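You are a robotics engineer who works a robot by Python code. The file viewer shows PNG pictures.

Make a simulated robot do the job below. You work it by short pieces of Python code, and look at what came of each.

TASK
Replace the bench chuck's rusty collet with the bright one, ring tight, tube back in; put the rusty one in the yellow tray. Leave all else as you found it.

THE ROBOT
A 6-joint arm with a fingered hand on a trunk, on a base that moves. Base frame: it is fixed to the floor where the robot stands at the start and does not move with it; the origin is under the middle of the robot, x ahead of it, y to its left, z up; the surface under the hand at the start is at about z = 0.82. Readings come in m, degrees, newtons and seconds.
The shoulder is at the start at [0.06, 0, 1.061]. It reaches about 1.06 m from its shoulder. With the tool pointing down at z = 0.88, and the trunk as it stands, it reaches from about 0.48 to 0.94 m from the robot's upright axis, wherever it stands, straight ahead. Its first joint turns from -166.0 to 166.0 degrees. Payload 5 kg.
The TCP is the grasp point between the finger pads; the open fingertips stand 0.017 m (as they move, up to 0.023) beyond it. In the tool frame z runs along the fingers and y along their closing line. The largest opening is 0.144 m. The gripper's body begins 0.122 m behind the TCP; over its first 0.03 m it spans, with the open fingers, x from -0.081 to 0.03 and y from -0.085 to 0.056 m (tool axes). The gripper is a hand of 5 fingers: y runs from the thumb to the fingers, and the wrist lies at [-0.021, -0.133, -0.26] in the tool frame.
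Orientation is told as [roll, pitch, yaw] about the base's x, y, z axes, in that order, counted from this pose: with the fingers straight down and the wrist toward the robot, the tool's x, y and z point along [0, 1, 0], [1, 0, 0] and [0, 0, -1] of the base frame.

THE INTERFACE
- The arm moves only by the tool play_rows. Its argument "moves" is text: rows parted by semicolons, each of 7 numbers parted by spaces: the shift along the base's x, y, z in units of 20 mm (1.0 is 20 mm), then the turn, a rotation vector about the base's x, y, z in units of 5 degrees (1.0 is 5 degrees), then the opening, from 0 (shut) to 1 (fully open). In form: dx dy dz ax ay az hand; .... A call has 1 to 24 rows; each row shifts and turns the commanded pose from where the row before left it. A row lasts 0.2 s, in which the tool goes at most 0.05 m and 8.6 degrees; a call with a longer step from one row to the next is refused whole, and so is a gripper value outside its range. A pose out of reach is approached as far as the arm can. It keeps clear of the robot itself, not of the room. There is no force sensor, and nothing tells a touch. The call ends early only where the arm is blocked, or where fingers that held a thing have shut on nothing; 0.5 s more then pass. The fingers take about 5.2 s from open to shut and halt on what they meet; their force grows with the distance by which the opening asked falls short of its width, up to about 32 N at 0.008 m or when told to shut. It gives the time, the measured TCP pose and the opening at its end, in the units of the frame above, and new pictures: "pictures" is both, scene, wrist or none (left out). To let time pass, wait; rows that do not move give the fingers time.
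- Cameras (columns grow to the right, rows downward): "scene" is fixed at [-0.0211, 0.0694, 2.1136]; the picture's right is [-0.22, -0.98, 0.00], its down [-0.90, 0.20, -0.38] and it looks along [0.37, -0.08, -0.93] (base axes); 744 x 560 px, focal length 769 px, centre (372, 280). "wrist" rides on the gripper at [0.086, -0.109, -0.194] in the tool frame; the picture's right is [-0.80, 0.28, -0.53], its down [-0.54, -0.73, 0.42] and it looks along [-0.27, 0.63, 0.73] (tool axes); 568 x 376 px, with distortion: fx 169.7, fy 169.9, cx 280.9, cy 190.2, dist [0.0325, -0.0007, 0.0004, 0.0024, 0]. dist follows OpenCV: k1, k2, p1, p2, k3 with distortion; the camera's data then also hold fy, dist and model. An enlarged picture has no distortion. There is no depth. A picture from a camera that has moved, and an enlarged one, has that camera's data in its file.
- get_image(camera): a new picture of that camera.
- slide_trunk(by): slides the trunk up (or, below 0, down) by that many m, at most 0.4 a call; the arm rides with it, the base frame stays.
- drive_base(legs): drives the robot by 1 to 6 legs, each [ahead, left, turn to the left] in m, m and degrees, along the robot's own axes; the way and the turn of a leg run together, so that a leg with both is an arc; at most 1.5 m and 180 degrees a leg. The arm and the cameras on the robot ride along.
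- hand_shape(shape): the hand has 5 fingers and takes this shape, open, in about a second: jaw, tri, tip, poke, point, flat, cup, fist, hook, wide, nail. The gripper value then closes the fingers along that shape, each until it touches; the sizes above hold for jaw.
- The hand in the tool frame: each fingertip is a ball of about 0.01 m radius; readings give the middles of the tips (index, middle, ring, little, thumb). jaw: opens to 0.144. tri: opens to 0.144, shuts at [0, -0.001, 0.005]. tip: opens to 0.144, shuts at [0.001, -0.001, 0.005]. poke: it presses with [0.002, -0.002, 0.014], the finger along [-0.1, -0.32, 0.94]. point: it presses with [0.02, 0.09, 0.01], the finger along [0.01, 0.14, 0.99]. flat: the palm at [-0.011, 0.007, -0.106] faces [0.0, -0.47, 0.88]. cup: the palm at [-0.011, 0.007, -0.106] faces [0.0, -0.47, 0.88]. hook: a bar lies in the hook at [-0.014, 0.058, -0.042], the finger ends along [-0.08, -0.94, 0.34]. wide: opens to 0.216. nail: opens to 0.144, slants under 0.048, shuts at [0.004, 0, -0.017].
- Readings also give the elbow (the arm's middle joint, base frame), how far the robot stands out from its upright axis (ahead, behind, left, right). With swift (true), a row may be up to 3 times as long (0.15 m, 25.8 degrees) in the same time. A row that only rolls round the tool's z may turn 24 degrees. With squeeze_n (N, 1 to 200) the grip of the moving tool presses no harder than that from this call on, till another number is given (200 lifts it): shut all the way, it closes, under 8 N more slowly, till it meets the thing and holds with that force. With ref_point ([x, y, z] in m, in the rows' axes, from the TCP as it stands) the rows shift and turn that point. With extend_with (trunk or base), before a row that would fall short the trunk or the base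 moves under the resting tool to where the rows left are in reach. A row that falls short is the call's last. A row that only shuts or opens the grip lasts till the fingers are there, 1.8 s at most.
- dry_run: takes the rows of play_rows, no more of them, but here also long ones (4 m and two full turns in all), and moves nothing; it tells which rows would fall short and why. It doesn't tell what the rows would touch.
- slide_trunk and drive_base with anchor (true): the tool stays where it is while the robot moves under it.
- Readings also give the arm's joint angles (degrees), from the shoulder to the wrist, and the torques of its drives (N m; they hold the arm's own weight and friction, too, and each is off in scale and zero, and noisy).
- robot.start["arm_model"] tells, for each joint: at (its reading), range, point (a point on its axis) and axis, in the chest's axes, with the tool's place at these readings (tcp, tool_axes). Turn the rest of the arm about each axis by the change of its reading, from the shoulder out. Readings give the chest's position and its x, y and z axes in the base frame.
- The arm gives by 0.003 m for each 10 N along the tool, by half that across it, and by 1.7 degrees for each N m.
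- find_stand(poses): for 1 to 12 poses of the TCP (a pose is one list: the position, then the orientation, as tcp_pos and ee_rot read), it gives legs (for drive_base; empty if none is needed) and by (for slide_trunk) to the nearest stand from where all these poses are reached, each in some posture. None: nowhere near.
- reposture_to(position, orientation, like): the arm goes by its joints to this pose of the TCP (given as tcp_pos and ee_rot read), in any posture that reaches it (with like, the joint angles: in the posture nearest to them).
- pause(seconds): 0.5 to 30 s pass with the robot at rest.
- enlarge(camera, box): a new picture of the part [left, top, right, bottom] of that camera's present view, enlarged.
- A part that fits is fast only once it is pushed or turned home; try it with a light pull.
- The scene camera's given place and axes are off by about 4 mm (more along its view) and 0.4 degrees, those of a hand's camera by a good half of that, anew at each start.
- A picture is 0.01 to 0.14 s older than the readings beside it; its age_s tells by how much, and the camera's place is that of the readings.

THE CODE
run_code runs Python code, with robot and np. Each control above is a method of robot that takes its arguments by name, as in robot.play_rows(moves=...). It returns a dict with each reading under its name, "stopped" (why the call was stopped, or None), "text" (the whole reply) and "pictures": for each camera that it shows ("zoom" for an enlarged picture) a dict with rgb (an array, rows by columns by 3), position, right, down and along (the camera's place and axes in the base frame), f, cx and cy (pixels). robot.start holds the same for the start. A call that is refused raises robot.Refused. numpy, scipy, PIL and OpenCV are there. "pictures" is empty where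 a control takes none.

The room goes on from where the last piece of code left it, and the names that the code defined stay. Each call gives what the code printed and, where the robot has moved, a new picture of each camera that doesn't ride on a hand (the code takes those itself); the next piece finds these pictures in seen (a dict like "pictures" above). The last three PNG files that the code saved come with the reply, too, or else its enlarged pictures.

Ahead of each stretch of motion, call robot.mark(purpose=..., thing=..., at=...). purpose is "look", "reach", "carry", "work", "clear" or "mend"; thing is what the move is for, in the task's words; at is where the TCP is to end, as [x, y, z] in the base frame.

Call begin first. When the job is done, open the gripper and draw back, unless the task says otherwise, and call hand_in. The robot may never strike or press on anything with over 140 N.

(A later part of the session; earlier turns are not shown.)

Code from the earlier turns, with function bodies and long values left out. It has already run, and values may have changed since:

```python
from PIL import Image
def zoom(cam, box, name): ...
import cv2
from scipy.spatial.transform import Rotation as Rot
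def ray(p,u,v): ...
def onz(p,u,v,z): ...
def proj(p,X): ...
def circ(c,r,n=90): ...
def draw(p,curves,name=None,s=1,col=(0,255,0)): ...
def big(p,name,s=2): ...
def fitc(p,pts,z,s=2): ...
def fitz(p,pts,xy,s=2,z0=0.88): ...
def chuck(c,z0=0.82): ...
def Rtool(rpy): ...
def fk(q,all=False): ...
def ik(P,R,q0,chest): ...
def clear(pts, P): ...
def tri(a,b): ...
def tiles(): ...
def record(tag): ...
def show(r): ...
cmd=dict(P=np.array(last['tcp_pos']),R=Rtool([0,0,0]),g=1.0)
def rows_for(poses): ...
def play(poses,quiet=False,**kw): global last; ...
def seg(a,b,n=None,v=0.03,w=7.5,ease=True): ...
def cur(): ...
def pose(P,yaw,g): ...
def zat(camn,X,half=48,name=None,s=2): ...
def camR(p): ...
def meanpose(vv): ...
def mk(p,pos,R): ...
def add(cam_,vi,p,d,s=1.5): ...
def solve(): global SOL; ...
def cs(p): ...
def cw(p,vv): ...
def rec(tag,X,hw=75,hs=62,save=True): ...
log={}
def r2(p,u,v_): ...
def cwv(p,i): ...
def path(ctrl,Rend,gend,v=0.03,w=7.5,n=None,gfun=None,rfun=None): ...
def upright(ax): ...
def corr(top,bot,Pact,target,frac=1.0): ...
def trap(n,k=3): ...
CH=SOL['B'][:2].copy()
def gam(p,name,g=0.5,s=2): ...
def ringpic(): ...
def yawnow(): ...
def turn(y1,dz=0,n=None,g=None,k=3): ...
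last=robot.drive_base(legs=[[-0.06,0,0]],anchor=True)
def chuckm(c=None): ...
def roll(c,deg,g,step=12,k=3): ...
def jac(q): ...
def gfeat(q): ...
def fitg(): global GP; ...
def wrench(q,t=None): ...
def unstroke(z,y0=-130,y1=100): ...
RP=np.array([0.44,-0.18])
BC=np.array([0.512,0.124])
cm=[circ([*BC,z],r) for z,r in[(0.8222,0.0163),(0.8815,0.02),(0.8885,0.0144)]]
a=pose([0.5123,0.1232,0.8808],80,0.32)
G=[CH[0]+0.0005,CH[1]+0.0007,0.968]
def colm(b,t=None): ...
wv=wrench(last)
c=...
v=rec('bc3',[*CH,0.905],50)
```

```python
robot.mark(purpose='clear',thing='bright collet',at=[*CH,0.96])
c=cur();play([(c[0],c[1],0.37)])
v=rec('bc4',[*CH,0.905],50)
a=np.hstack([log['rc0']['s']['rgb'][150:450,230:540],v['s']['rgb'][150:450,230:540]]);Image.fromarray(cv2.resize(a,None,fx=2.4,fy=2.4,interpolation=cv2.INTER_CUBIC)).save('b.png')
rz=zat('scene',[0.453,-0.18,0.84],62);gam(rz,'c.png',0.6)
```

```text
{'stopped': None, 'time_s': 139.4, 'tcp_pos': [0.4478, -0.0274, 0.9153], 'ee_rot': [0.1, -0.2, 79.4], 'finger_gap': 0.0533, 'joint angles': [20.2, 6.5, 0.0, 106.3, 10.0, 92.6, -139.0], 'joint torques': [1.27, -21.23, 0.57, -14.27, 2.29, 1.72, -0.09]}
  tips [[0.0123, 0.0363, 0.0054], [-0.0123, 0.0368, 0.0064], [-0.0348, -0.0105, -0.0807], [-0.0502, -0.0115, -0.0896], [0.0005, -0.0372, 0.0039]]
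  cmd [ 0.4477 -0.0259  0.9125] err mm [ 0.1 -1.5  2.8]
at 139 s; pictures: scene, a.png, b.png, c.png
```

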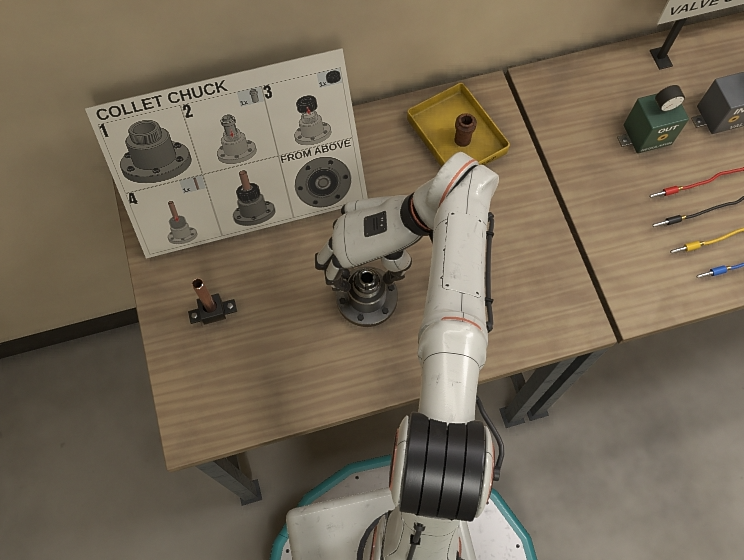

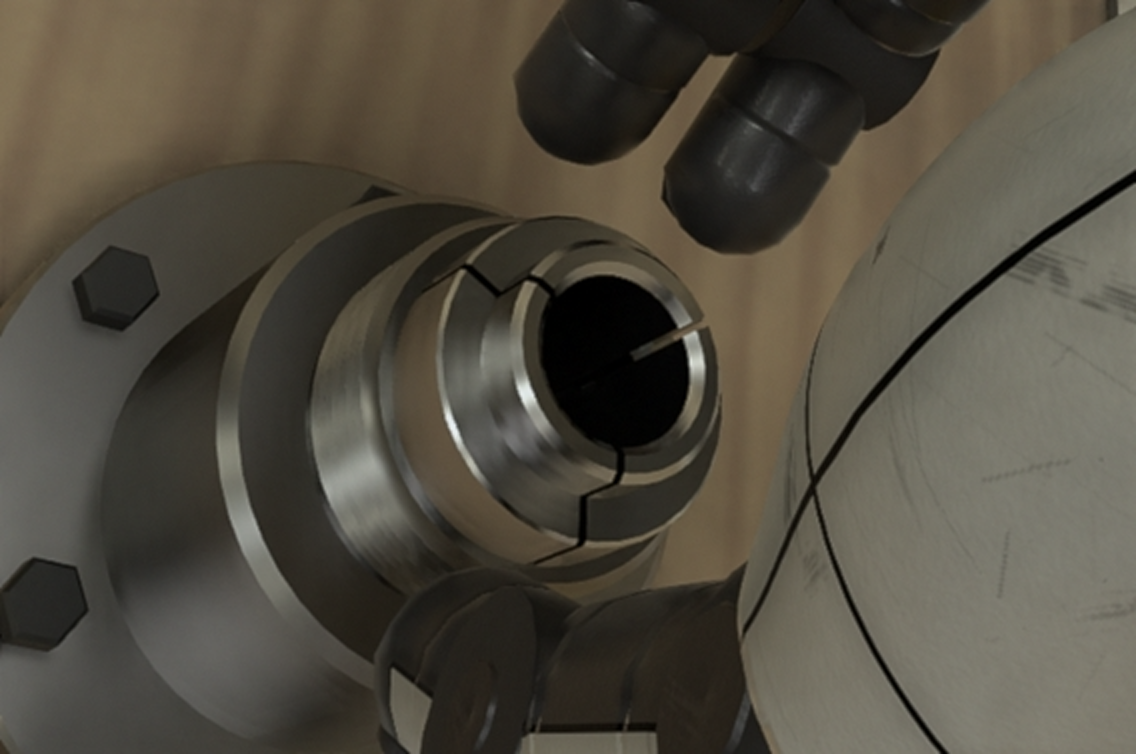

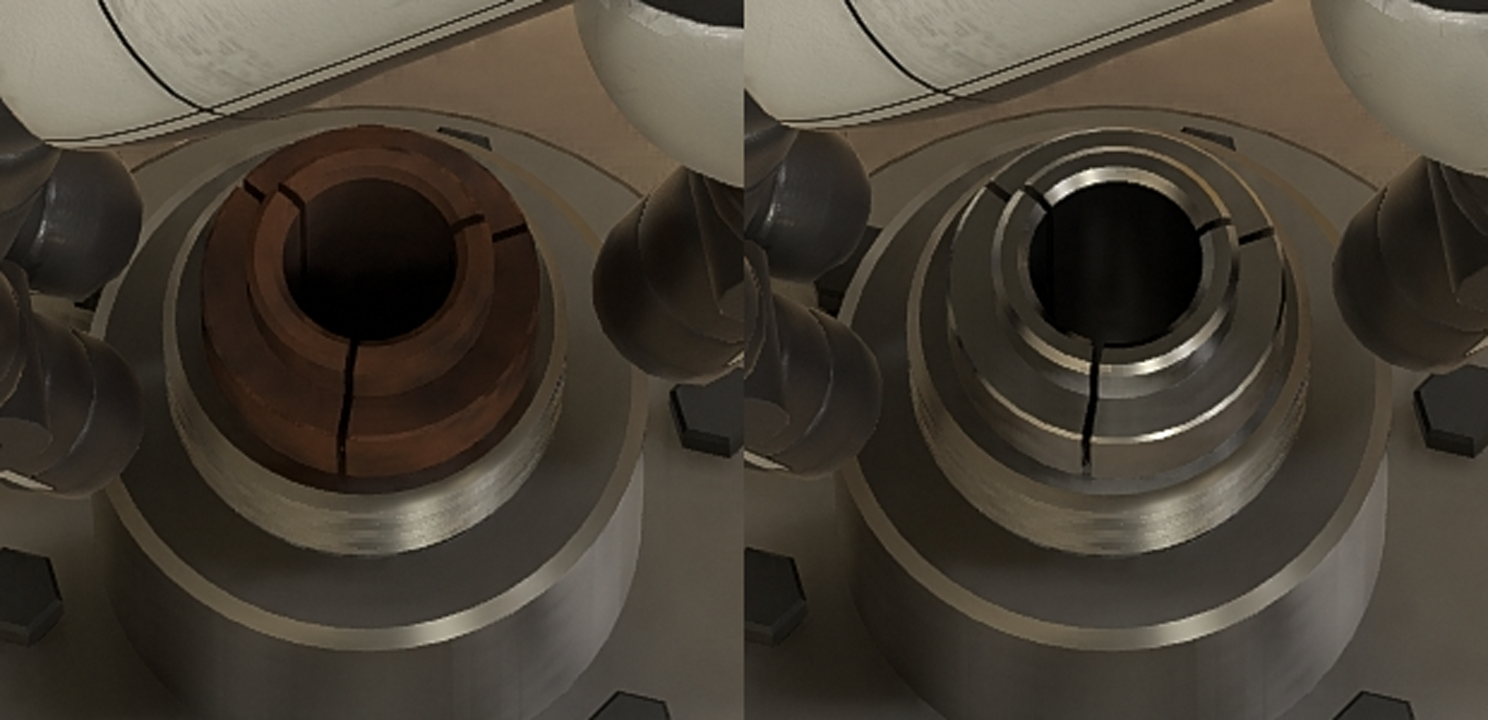

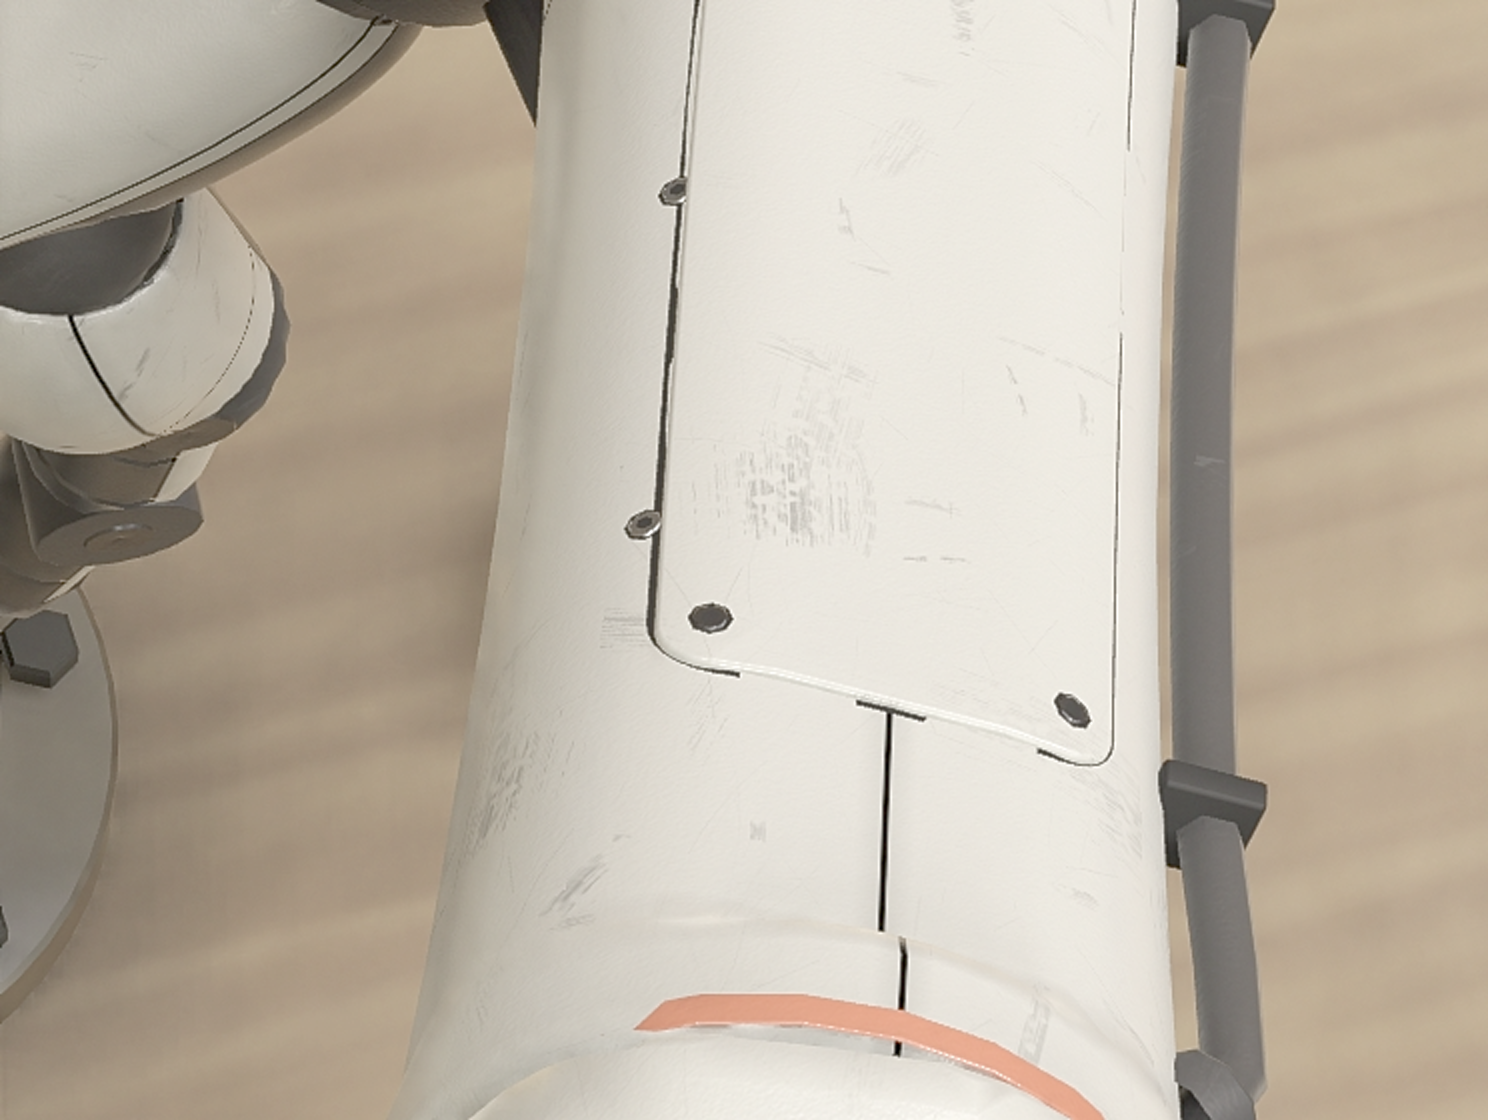

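```python
robot.mark(purpose='reach',thing='ring',at=[*RP,0.8405])
c=cmd['P']
ps=path([[c[0],c[1],0.965],[0.444,-0.1,0.975],[*RP,0.96],[*RP,0.84]],Rtool([0,0,75]),0.52,gfun=lambda y:min(1,y/0.6))
play(ps)
v=rec('r0',[*RP,0.84],60)
def ringm(t,ax=(0,0,1)):
    t=np.array(t,float);U=Rot.align_vectors([ax],[[0,0,1]])[0].as_matrix()
    return [circ([0,0,z],r)@U.T+t for z,r in[(0,0.0151),(-0.0034,0.0295),(-0.027,0.0295)]]
draw(cw(v['z'],v),ringm([*RP,0.851]),'a.png',2);draw(cs(v['s']),ringm([*RP,0.851]),'b.png',2);print(meanpose(v)[0])
```

```text
{'stopped': None, 'time_s': 143.3, 'tcp_pos': [0.4391, -0.181, 0.8406], 'ee_rot': [-0.2, 0.1, 74.4], 'finger_gap': 0.0736, 'joint angles': [36.6, 19.0, 0.0, 100.8, 7.3, 93.0, -152.0], 'joint torques': [0.92, -25.76, 0.39, -13.08, 2.06, 1.95, -0.03]}
  tips [[0.0128, 0.048, 0.0059], [-0.0121, 0.0474, 0.0053], [-0.0353, -0.0095, -0.0795], [-0.0508, -0.0129, -0.0886], [-0.0016, -0.0486, 0.004]]
  cmd [ 0.44 -0.18  0.84] err mm [-0.9 -1.   0.6]
[ 0.4389 -0.1812  0.8411]
at 143 s; pictures: scene, a.png, b.png
```

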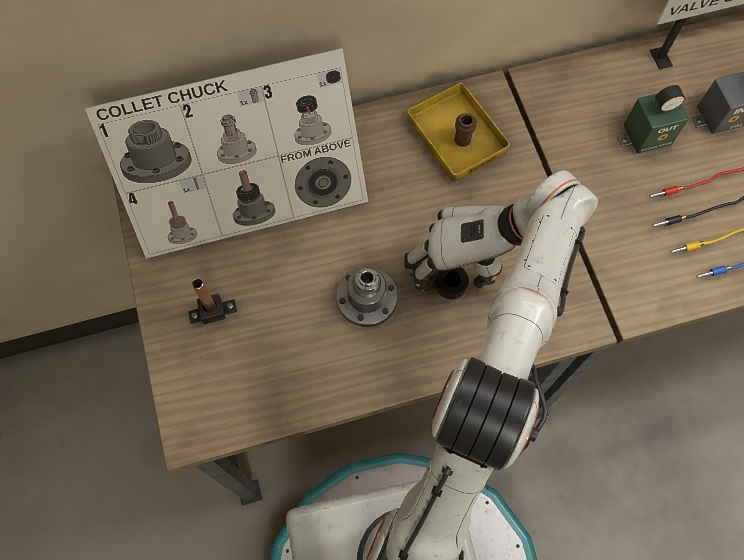

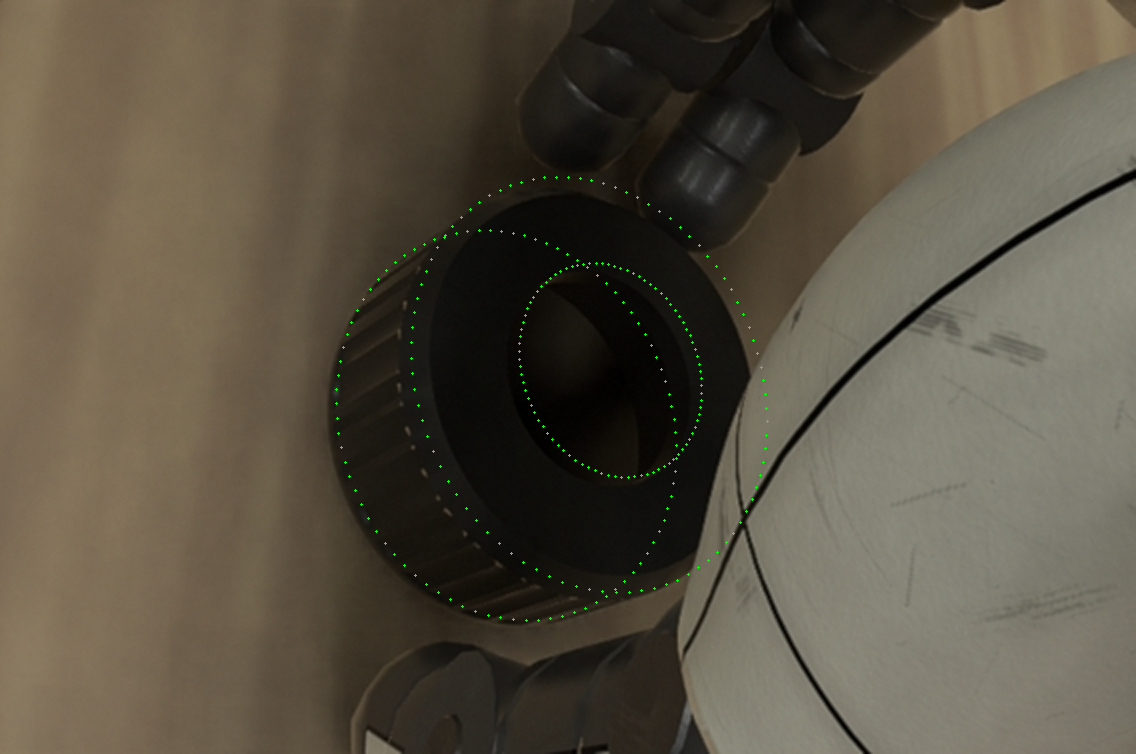

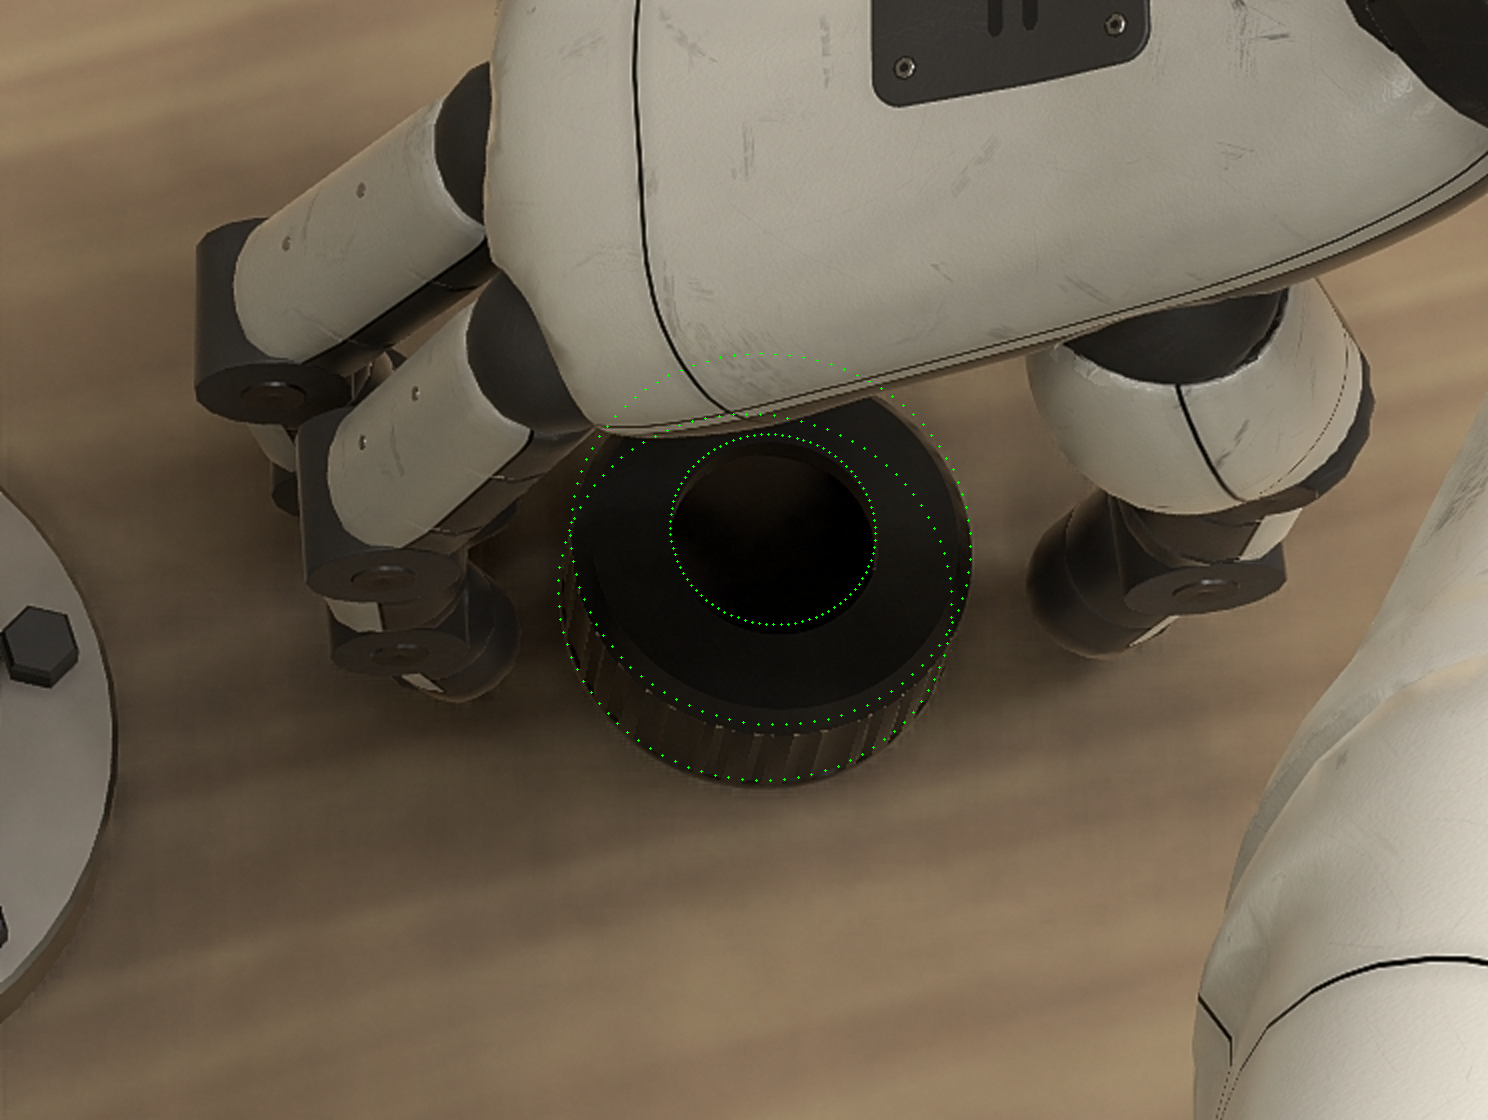

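```python
c=cur();play([(c[0],c[1],0.22)],squeeze_n=20);assert last['finger_gap']>0.04
robot.mark(purpose='carry',thing='ring',at=[*CH,0.914])
G=[CH[0]+0.0003,CH[1]+0.0008,0.943]
play(path([[*RP,0.97],[0.444,-0.09,0.975],[G[0],G[1],0.97],G],Rtool([0,0,100]),0.22));print(wrench(last))
v=rec('r1',[*CH,0.925],65)
m=ringm([*CH,0.9535])+[circ([*CH,0.8793],0.034)]
draw(cw(v['z'],v),m,'a.png',2);draw(cs(v['s']),m,'b.png',2);print(meanpose(v)[0])
```

```text
{'stopped': None, 'time_s': 144.6, 'tcp_pos': [0.4402, -0.1818, 0.842], 'ee_rot': [-0.2, 0.0, 74.4], 'finger_gap': 0.049, 'joint angles': [36.6, 19.1, 0.0, 100.7, 7.3, 92.9, -152.0], 'joint torques': [1.06, -25.37, 0.44, -13.44, 1.94, 2.1, -0.12]}
  tips [[0.0131, 0.034, 0.006], [-0.0122, 0.0354, 0.0056], [-0.0353, -0.0101, -0.0862], [-0.0513, -0.0101, -0.0945], [-0.0006, -0.0367, 0.0044]]
  cmd [ 0.44 -0.18  0.84] err mm [ 0.2 -1.8  2. ]
{'stopped': None, 'time_s': 147.7, 'tcp_pos': [0.4469, -0.0264, 0.9456], 'ee_rot': [0.2, -0.2, 99.3], 'finger_gap': 0.048, 'joint angles': [17.6, 11.7, 0.0, 95.3, -4.0, 112.0, -158.0], 'joint torques': [1.76, -23.42, 0.5, -14.89, 2.35, 2.44, -0.11]}
  tips [[0.0131, 0.034, 0.006], [-0.0127, 0.0334, 0.006], [-0.0345, -0.006, -0.0933], [-0.0522, -0.0069, -0.0992], [-0.0006, -0.0367, 0.0044]]
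  cmd [ 0.4473 -0.026   0.943 ] err mm [-0.4 -0.4  2.6]
[-0.07 -0.23  2.25  0.05]
[ 0.4464 -0.0257  0.9464]
at 148 s; pictures: scene, a.png, b.png
```

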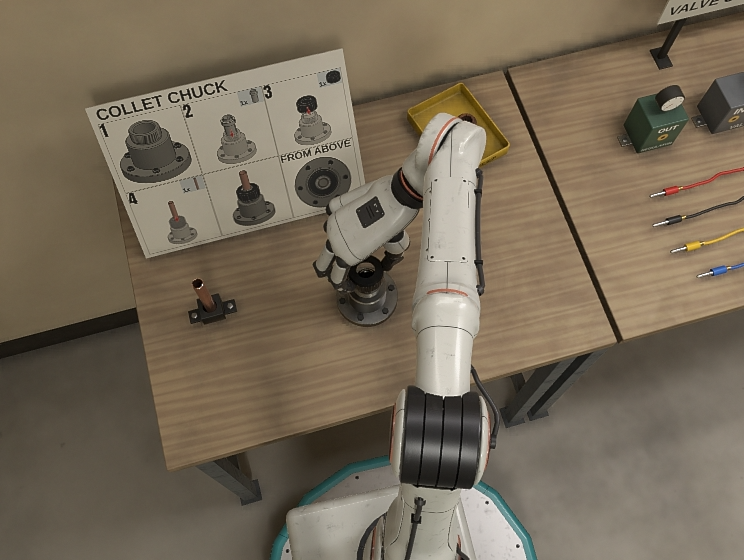

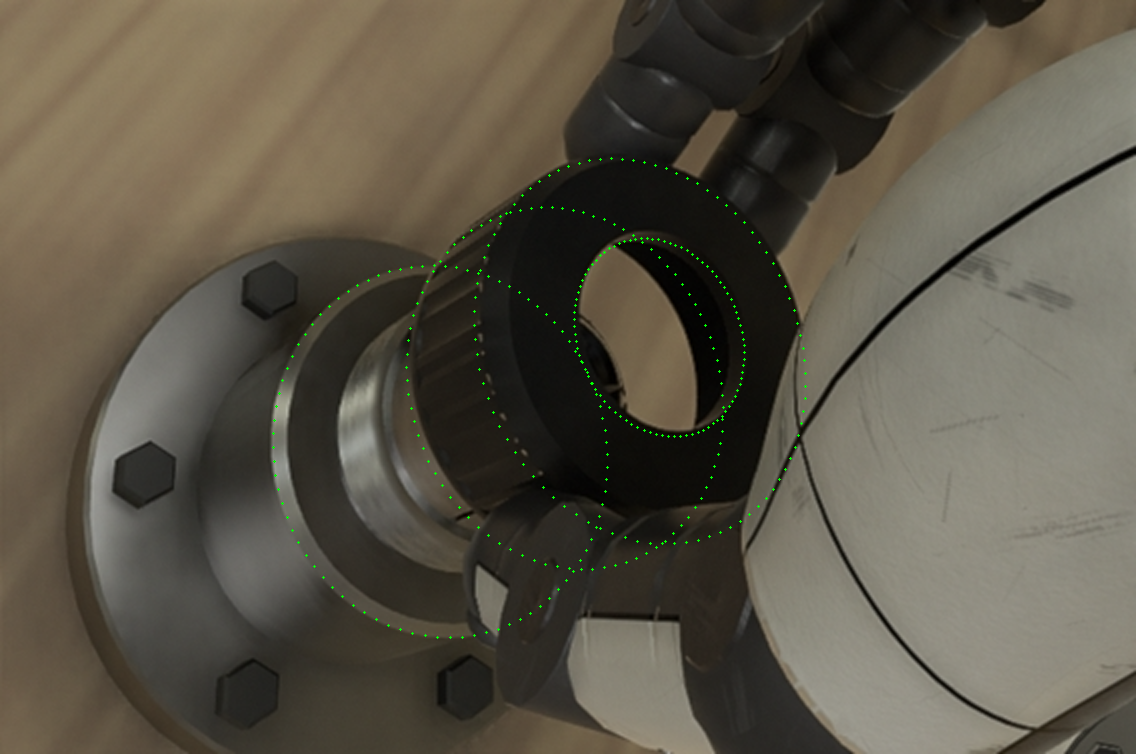

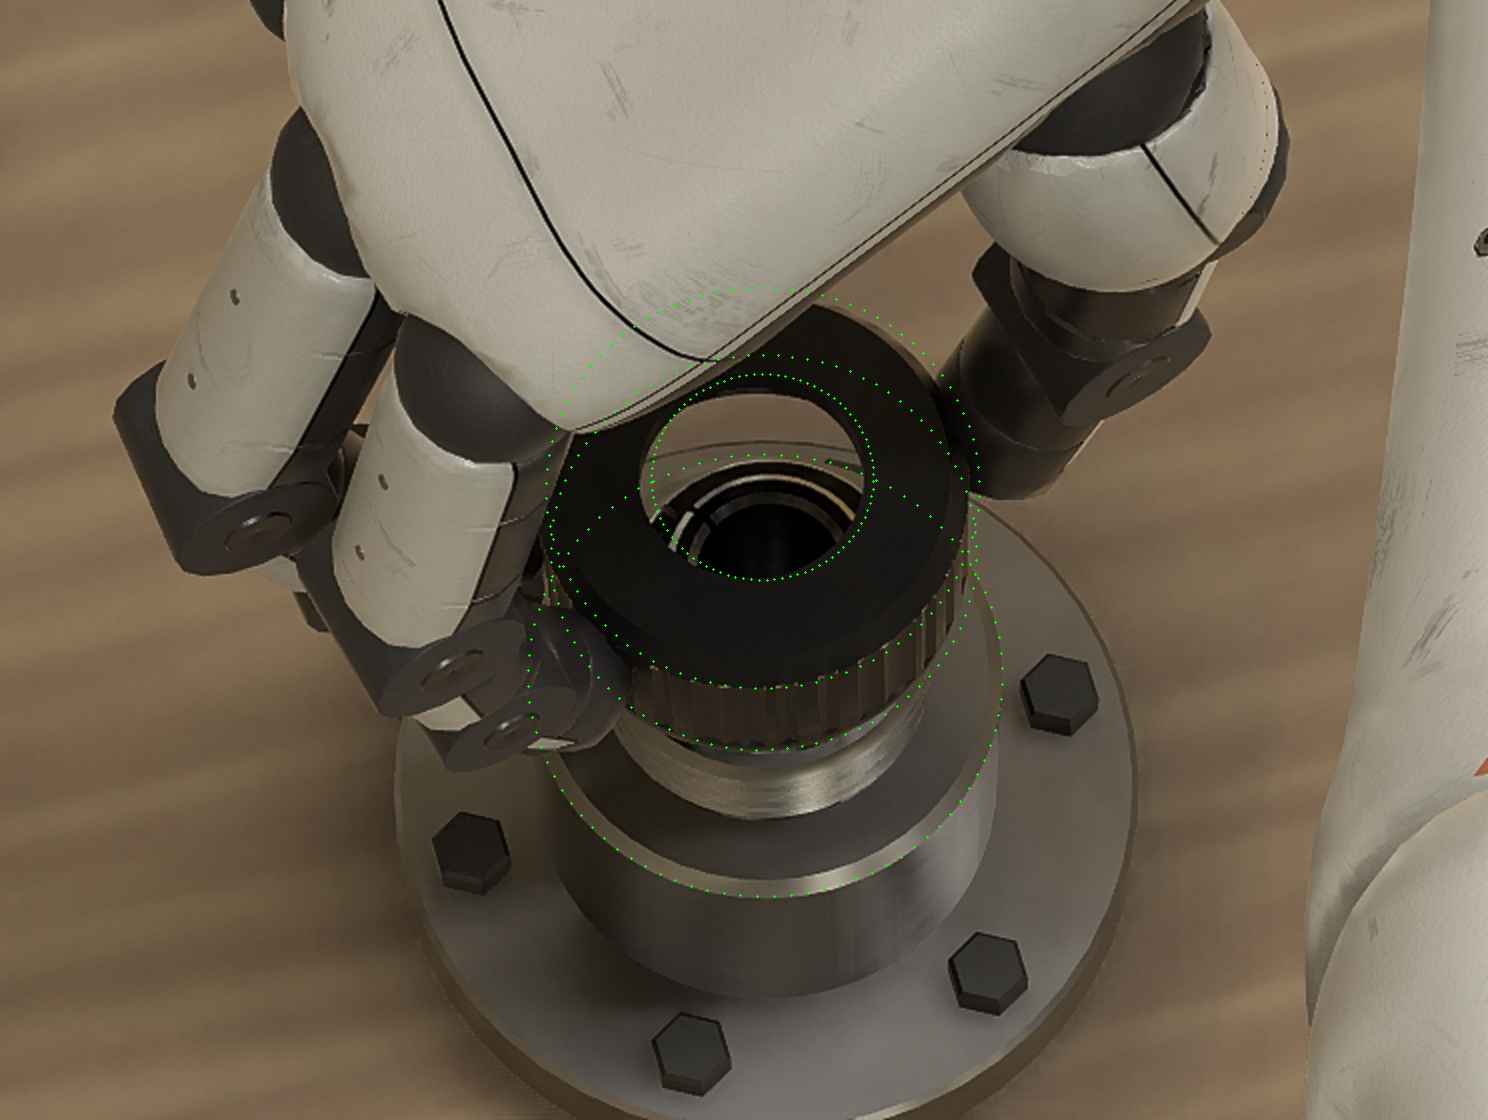

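```python
c=cur();a=(c[0]+[-0.0001,-0.0012,-0.006],c[1],c[2])
play([a]+seg(a,(np.r_[a[0][:2],0.9125],c[1],c[2]),n=6));print(wrench(last))
v=rec('r2',[*CH,0.905],60)
m=ringm([*CH,0.9247])+[circ([*CH,0.8793],0.034)]
draw(cw(v['z'],v),m,'a.png',2);draw(cs(v['s']),m,'b.png',2);print(meanpose(v)[0])
```

```text
{'stopped': None, 'time_s': 149.4, 'tcp_pos': [0.4469, -0.0277, 0.9163], 'ee_rot': [0.0, -0.2, 99.4], 'finger_gap': 0.0491, 'joint angles': [17.7, 12.8, 0.0, 98.1, -1.6, 107.3, -157.9], 'joint torques': [0.33, -21.62, 0.26, -12.28, 2.04, 1.79, -0.04]}
  tips [[0.012, 0.0335, 0.005], [-0.0127, 0.0334, 0.006], [-0.0345, -0.006, -0.0933], [-0.0522, -0.0069, -0.0992], [-0.0006, -0.0367, 0.0044]]
  cmd [ 0.4472 -0.0272  0.9125] err mm [-0.3 -0.5  3.8]
[ 0.43  1.5  -4.83 -0.14]
[ 0.4469 -0.0273  0.9163]
at 149 s; pictures: scene, a.png, b.png
```

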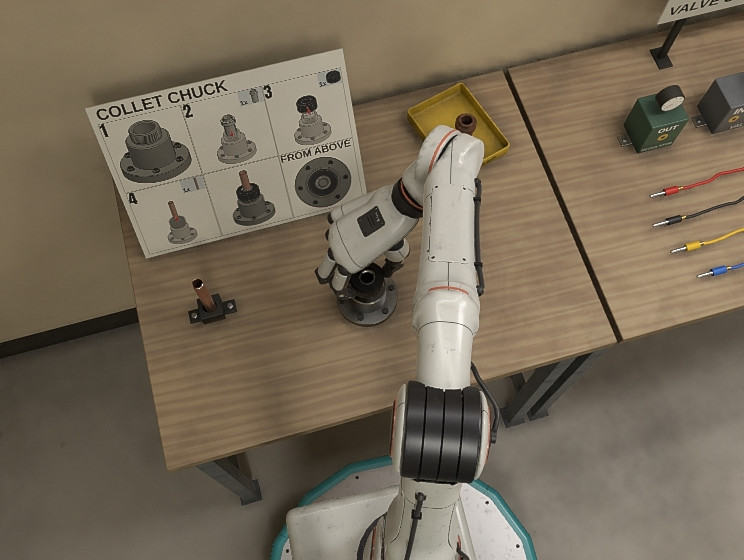

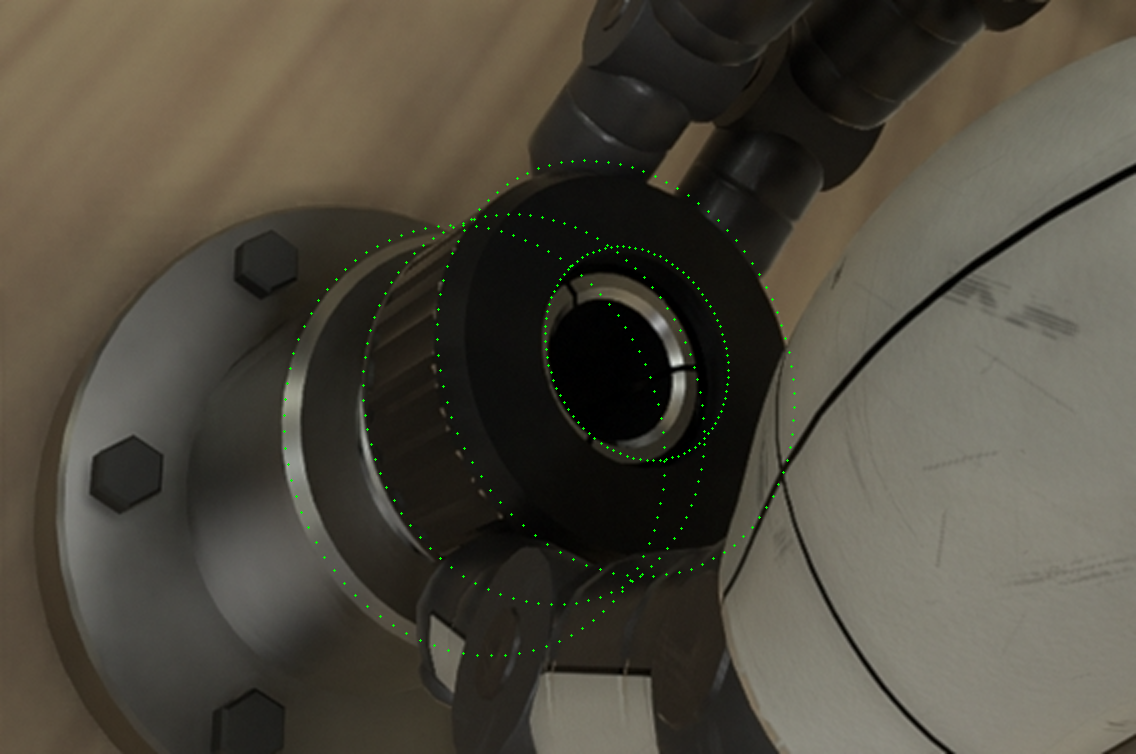

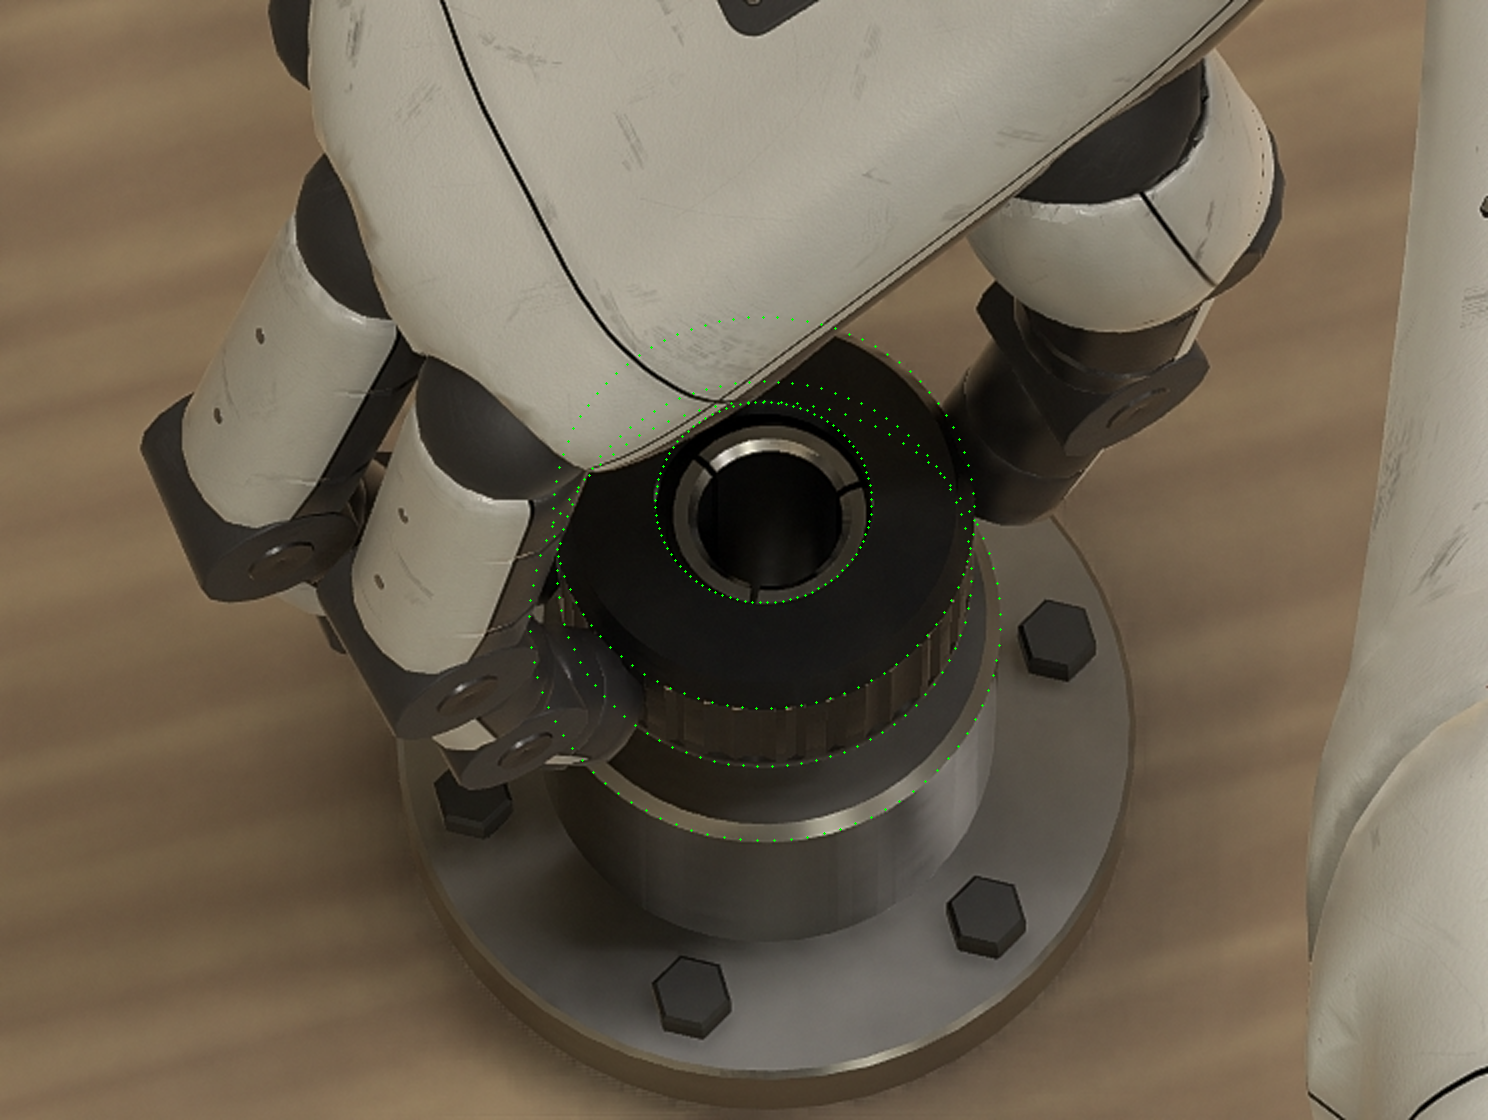

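```python
robot.mark(purpose='work',thing='ring',at=[*CH,0.909])
c=cur();u=(c[0]+[0,0,-0.0007],c[1],0.22)
play([u]+roll(u,-230,0.22));print(wrench(last))
p1=ringpic();gam(p1,'c.png')
def rewind(z,y1=100):
    c=cur();o=(np.r_[CH[0]+0.0003,CH[1],z],c[1],0.48)
    ps=[(c[0],c[1],0.48),o]+roll(o,y1-yawnow(),0.48,18)
    play(ps+[(ps[-1][0],ps[-1][1],0.22)])
    assert 0.04<last['finger_gap']<0.055 and not last['stopped']
def chk(tag,z):
    v=rec(tag,[*CH,0.905],60,save=False);m=ringm([*CH,z])[1:]
    q=dict(v['s']);q['rgb']=(255*(q['rgb']/255.)**0.6).astype(np.uint8)
    Image.fromarray(draw(cs(q),m,None,3)[450:1300,750:1550]).save('b.png');gam(ringpic(),'a.png');return v
rewind(0.9125);v=chk('s1',0.9234)
```

```text
{'stopped': None, 'time_s': 154.5, 'tcp_pos': [0.4473, -0.027, 0.9155], 'ee_rot': [0.2, -0.1, -130.3], 'finger_gap': 0.0492, 'joint angles': [-9.9, 14.4, 0.0, 96.2, -65.4, 122.3, 100.6], 'joint torques': [0.67, -22.95, 0.4, -13.04, -0.98, 0.49, -0.22]}
  tips [[0.0125, 0.0331, 0.0054], [-0.0121, 0.0351, 0.006], [-0.0345, -0.006, -0.0933], [-0.0522, -0.0069, -0.0992], [0.0015, -0.037, 0.004]]
  cmd [ 0.4472 -0.0272  0.9118] err mm [0.1 0.2 3.7]
[ 0.07  1.57 -1.16  0.05]
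{'stopped': None, 'time_s': 161.3, 'tcp_pos': [0.4482, -0.0257, 0.915], 'ee_rot': [0.3, -0.1, 99.4], 'finger_gap': 0.0497, 'joint angles': [17.5, 12.9, 0.0, 98.3, -1.6, 106.9, -157.6], 'joint torques': [0.72, -23.69, 0.39, -13.85, 2.05, 2.22, -0.04]}
  tips [[0.0126, 0.0337, 0.0053], [-0.0125, 0.0347, 0.0056], [-0.0355, -0.0095, -0.0854], [-0.0516, -0.0102, -0.0944], [0.0001, -0.0384, 0.0038]]
  cmd [ 0.4473 -0.0268  0.9125] err mm [0.9 1.1 2.5]
at 161 s; pictures: scene, c.png, b.png, a.png
```

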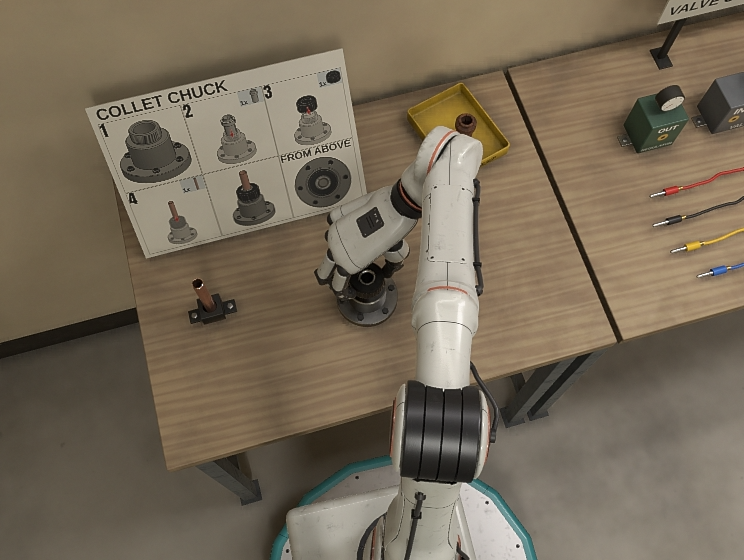

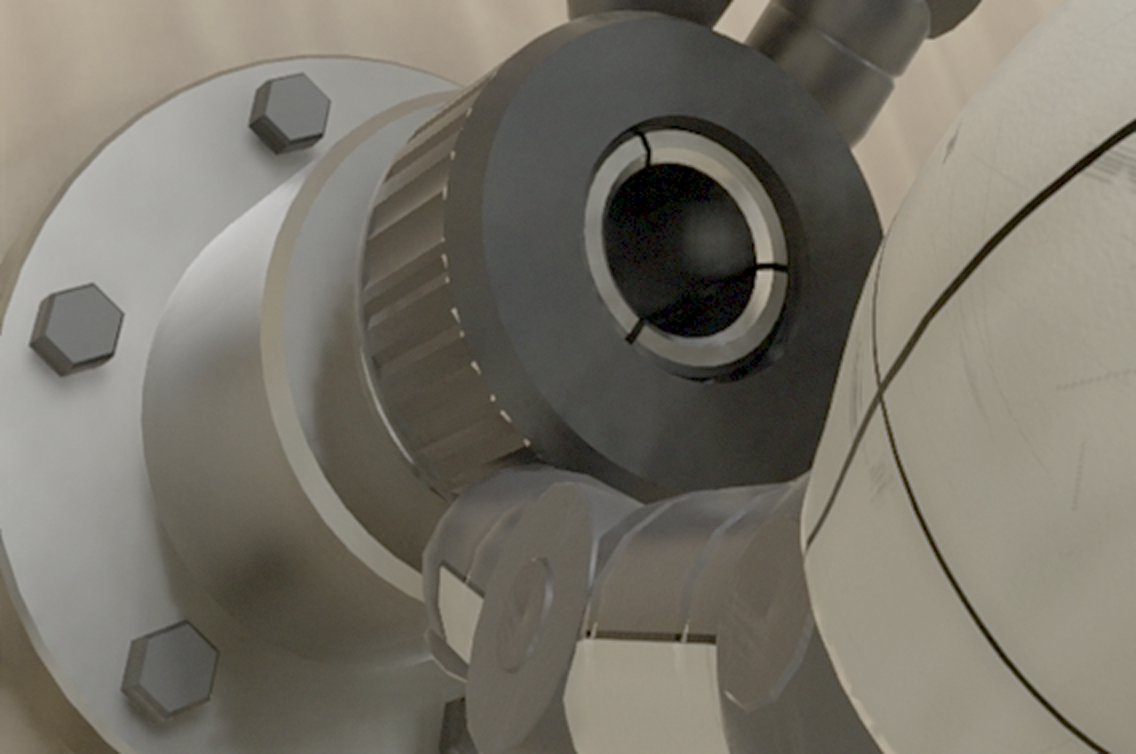

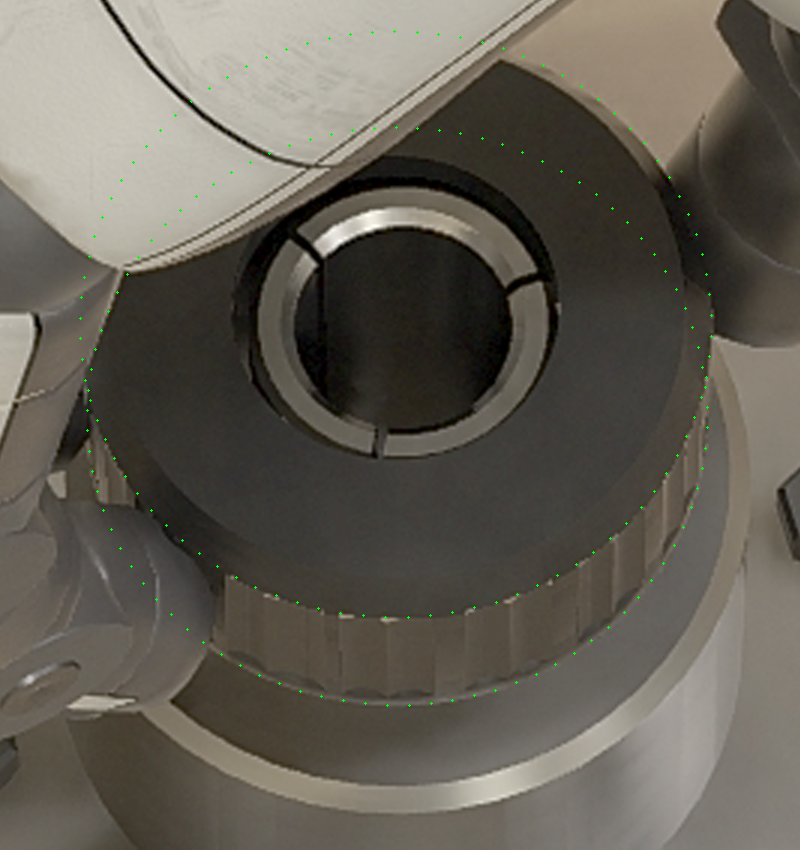

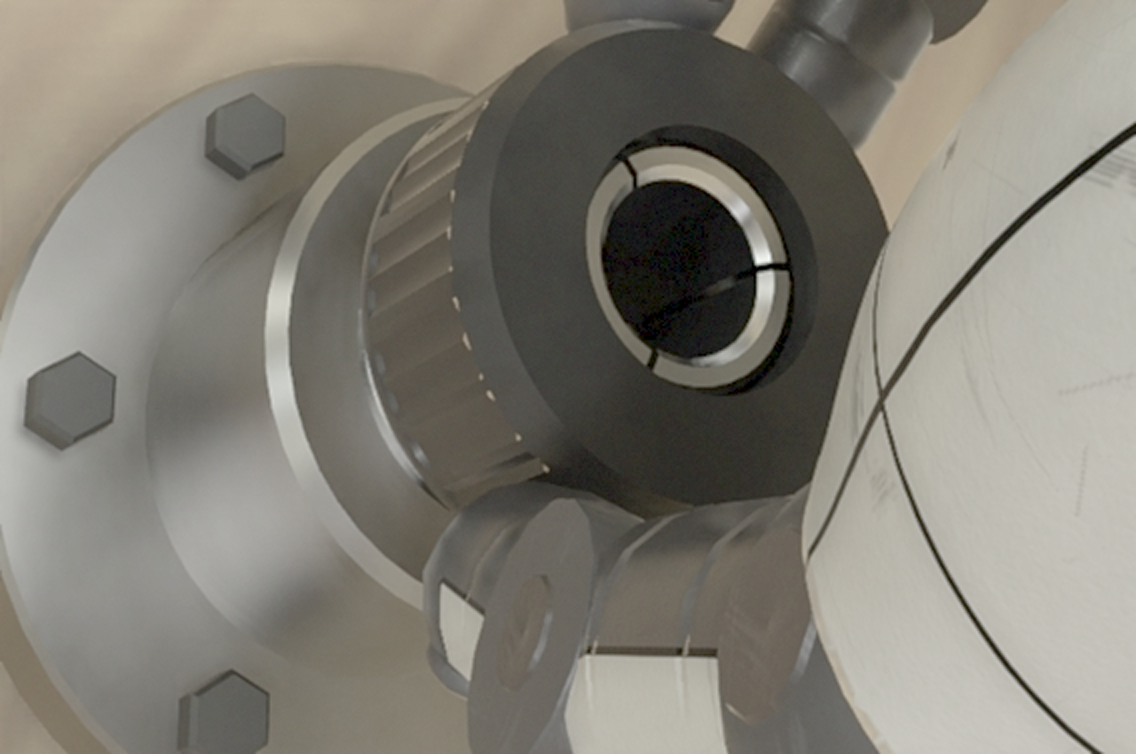

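```python
def stroke(deg=230):
    c=cur();u=(c[0]+[0,0,-0.0013],c[1],0.22)
    play([u]+roll(u,-deg,0.22));wv=wrench(last);print(wv);return wv
wv=stroke();assert abs(wv[3])<0.3
rewind(0.9112)
wv=stroke();assert abs(wv[3])<0.3
rewind(0.9099);v=chk('s3',0.9208)
```

```text
{'stopped': None, 'time_s': 166.6, 'tcp_pos': [0.4471, -0.0276, 0.9133], 'ee_rot': [0.1, -0.2, -130.7], 'finger_gap': 0.0479, 'joint angles': [-9.8, 14.6, 0.0, 96.2, -65.2, 122.2, 100.9], 'joint torques': [-0.83, -23.08, 0.44, -13.64, -0.05, 1.4, -0.38]}
  tips [[0.0127, 0.0343, 0.0057], [-0.0124, 0.0336, 0.0054], [-0.0361, -0.0062, -0.0937], [-0.0532, -0.0087, -0.0999], [0.0005, -0.0375, 0.0043]]
  cmd [ 0.4473 -0.0268  0.9112] err mm [-0.2 -0.8  2.1]
[-1.77  5.39  1.1  -0.01]
{'stopped': None, 'time_s': 173.3, 'tcp_pos': [0.4471, -0.0276, 0.9132], 'ee_rot': [0.0, -0.4, 99.5], 'finger_gap': 0.0495, 'joint angles': [17.7, 13.0, 0.0, 98.3, -1.4, 107.0, -158.1], 'joint torques': [0.03, -23.59, 0.2, -14.24, 2.47, 2.72, -0.1]}
  tips [[0.0124, 0.0342, 0.0058], [-0.013, 0.0346, 0.005], [-0.0344, -0.0093, -0.0866], [-0.0512, -0.0107, -0.0952], [-0.0003, -0.0376, 0.0037]]
  cmd [ 0.4473 -0.0268  0.9112] err mm [-0.2 -0.8  2. ]
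{'stopped': None, 'time_s': 178.5, 'tcp_pos': [0.4481, -0.0269, 0.9118], 'ee_rot': [0.1, -0.5, -130.7], 'finger_gap': 0.0482, 'joint angles': [-9.9, 14.9, 0.0, 96.1, -65.5, 122.5, 100.7], 'joint torques': [-0.08, -23.01, 0.17, -12.86, -0.46, 0.79, -0.3]}
  tips [[0.0131, 0.0352, 0.0058], [-0.0127, 0.0352, 0.0054], [-0.0361, -0.0064, -0.0935], [-0.0536, -0.0075, -0.1003], [0.0007, -0.0372, 0.0042]]
  cmd [ 0.4473 -0.0268  0.9099] err mm [ 0.8 -0.1  1.9]
[-0.43  3.29 -1.33  0.03]
{'stopped': None, 'time_s': 185.3, 'tcp_pos': [0.4479, -0.0273, 0.9119], 'ee_rot': [0.0, -0.3, 99.6], 'finger_gap': 0.0501, 'joint angles': [17.7, 13.0, 0.0, 98.6, -1.3, 106.7, -158.1], 'joint torques': [0.21, -23.71, 0.34, -13.46, 2.52, 2.67, 0.05]}
  tips [[0.0131, 0.0341, 0.005], [-0.0121, 0.0338, 0.0045], [-0.0354, -0.0098, -0.0858], [-0.0509, -0.0103, -0.0951], [0.0002, -0.038, 0.0039]]
  cmd [ 0.4473 -0.0268  0.9099] err mm [ 0.6 -0.5  2. ]
at 185 s; pictures: scene, b.png, a.png
```

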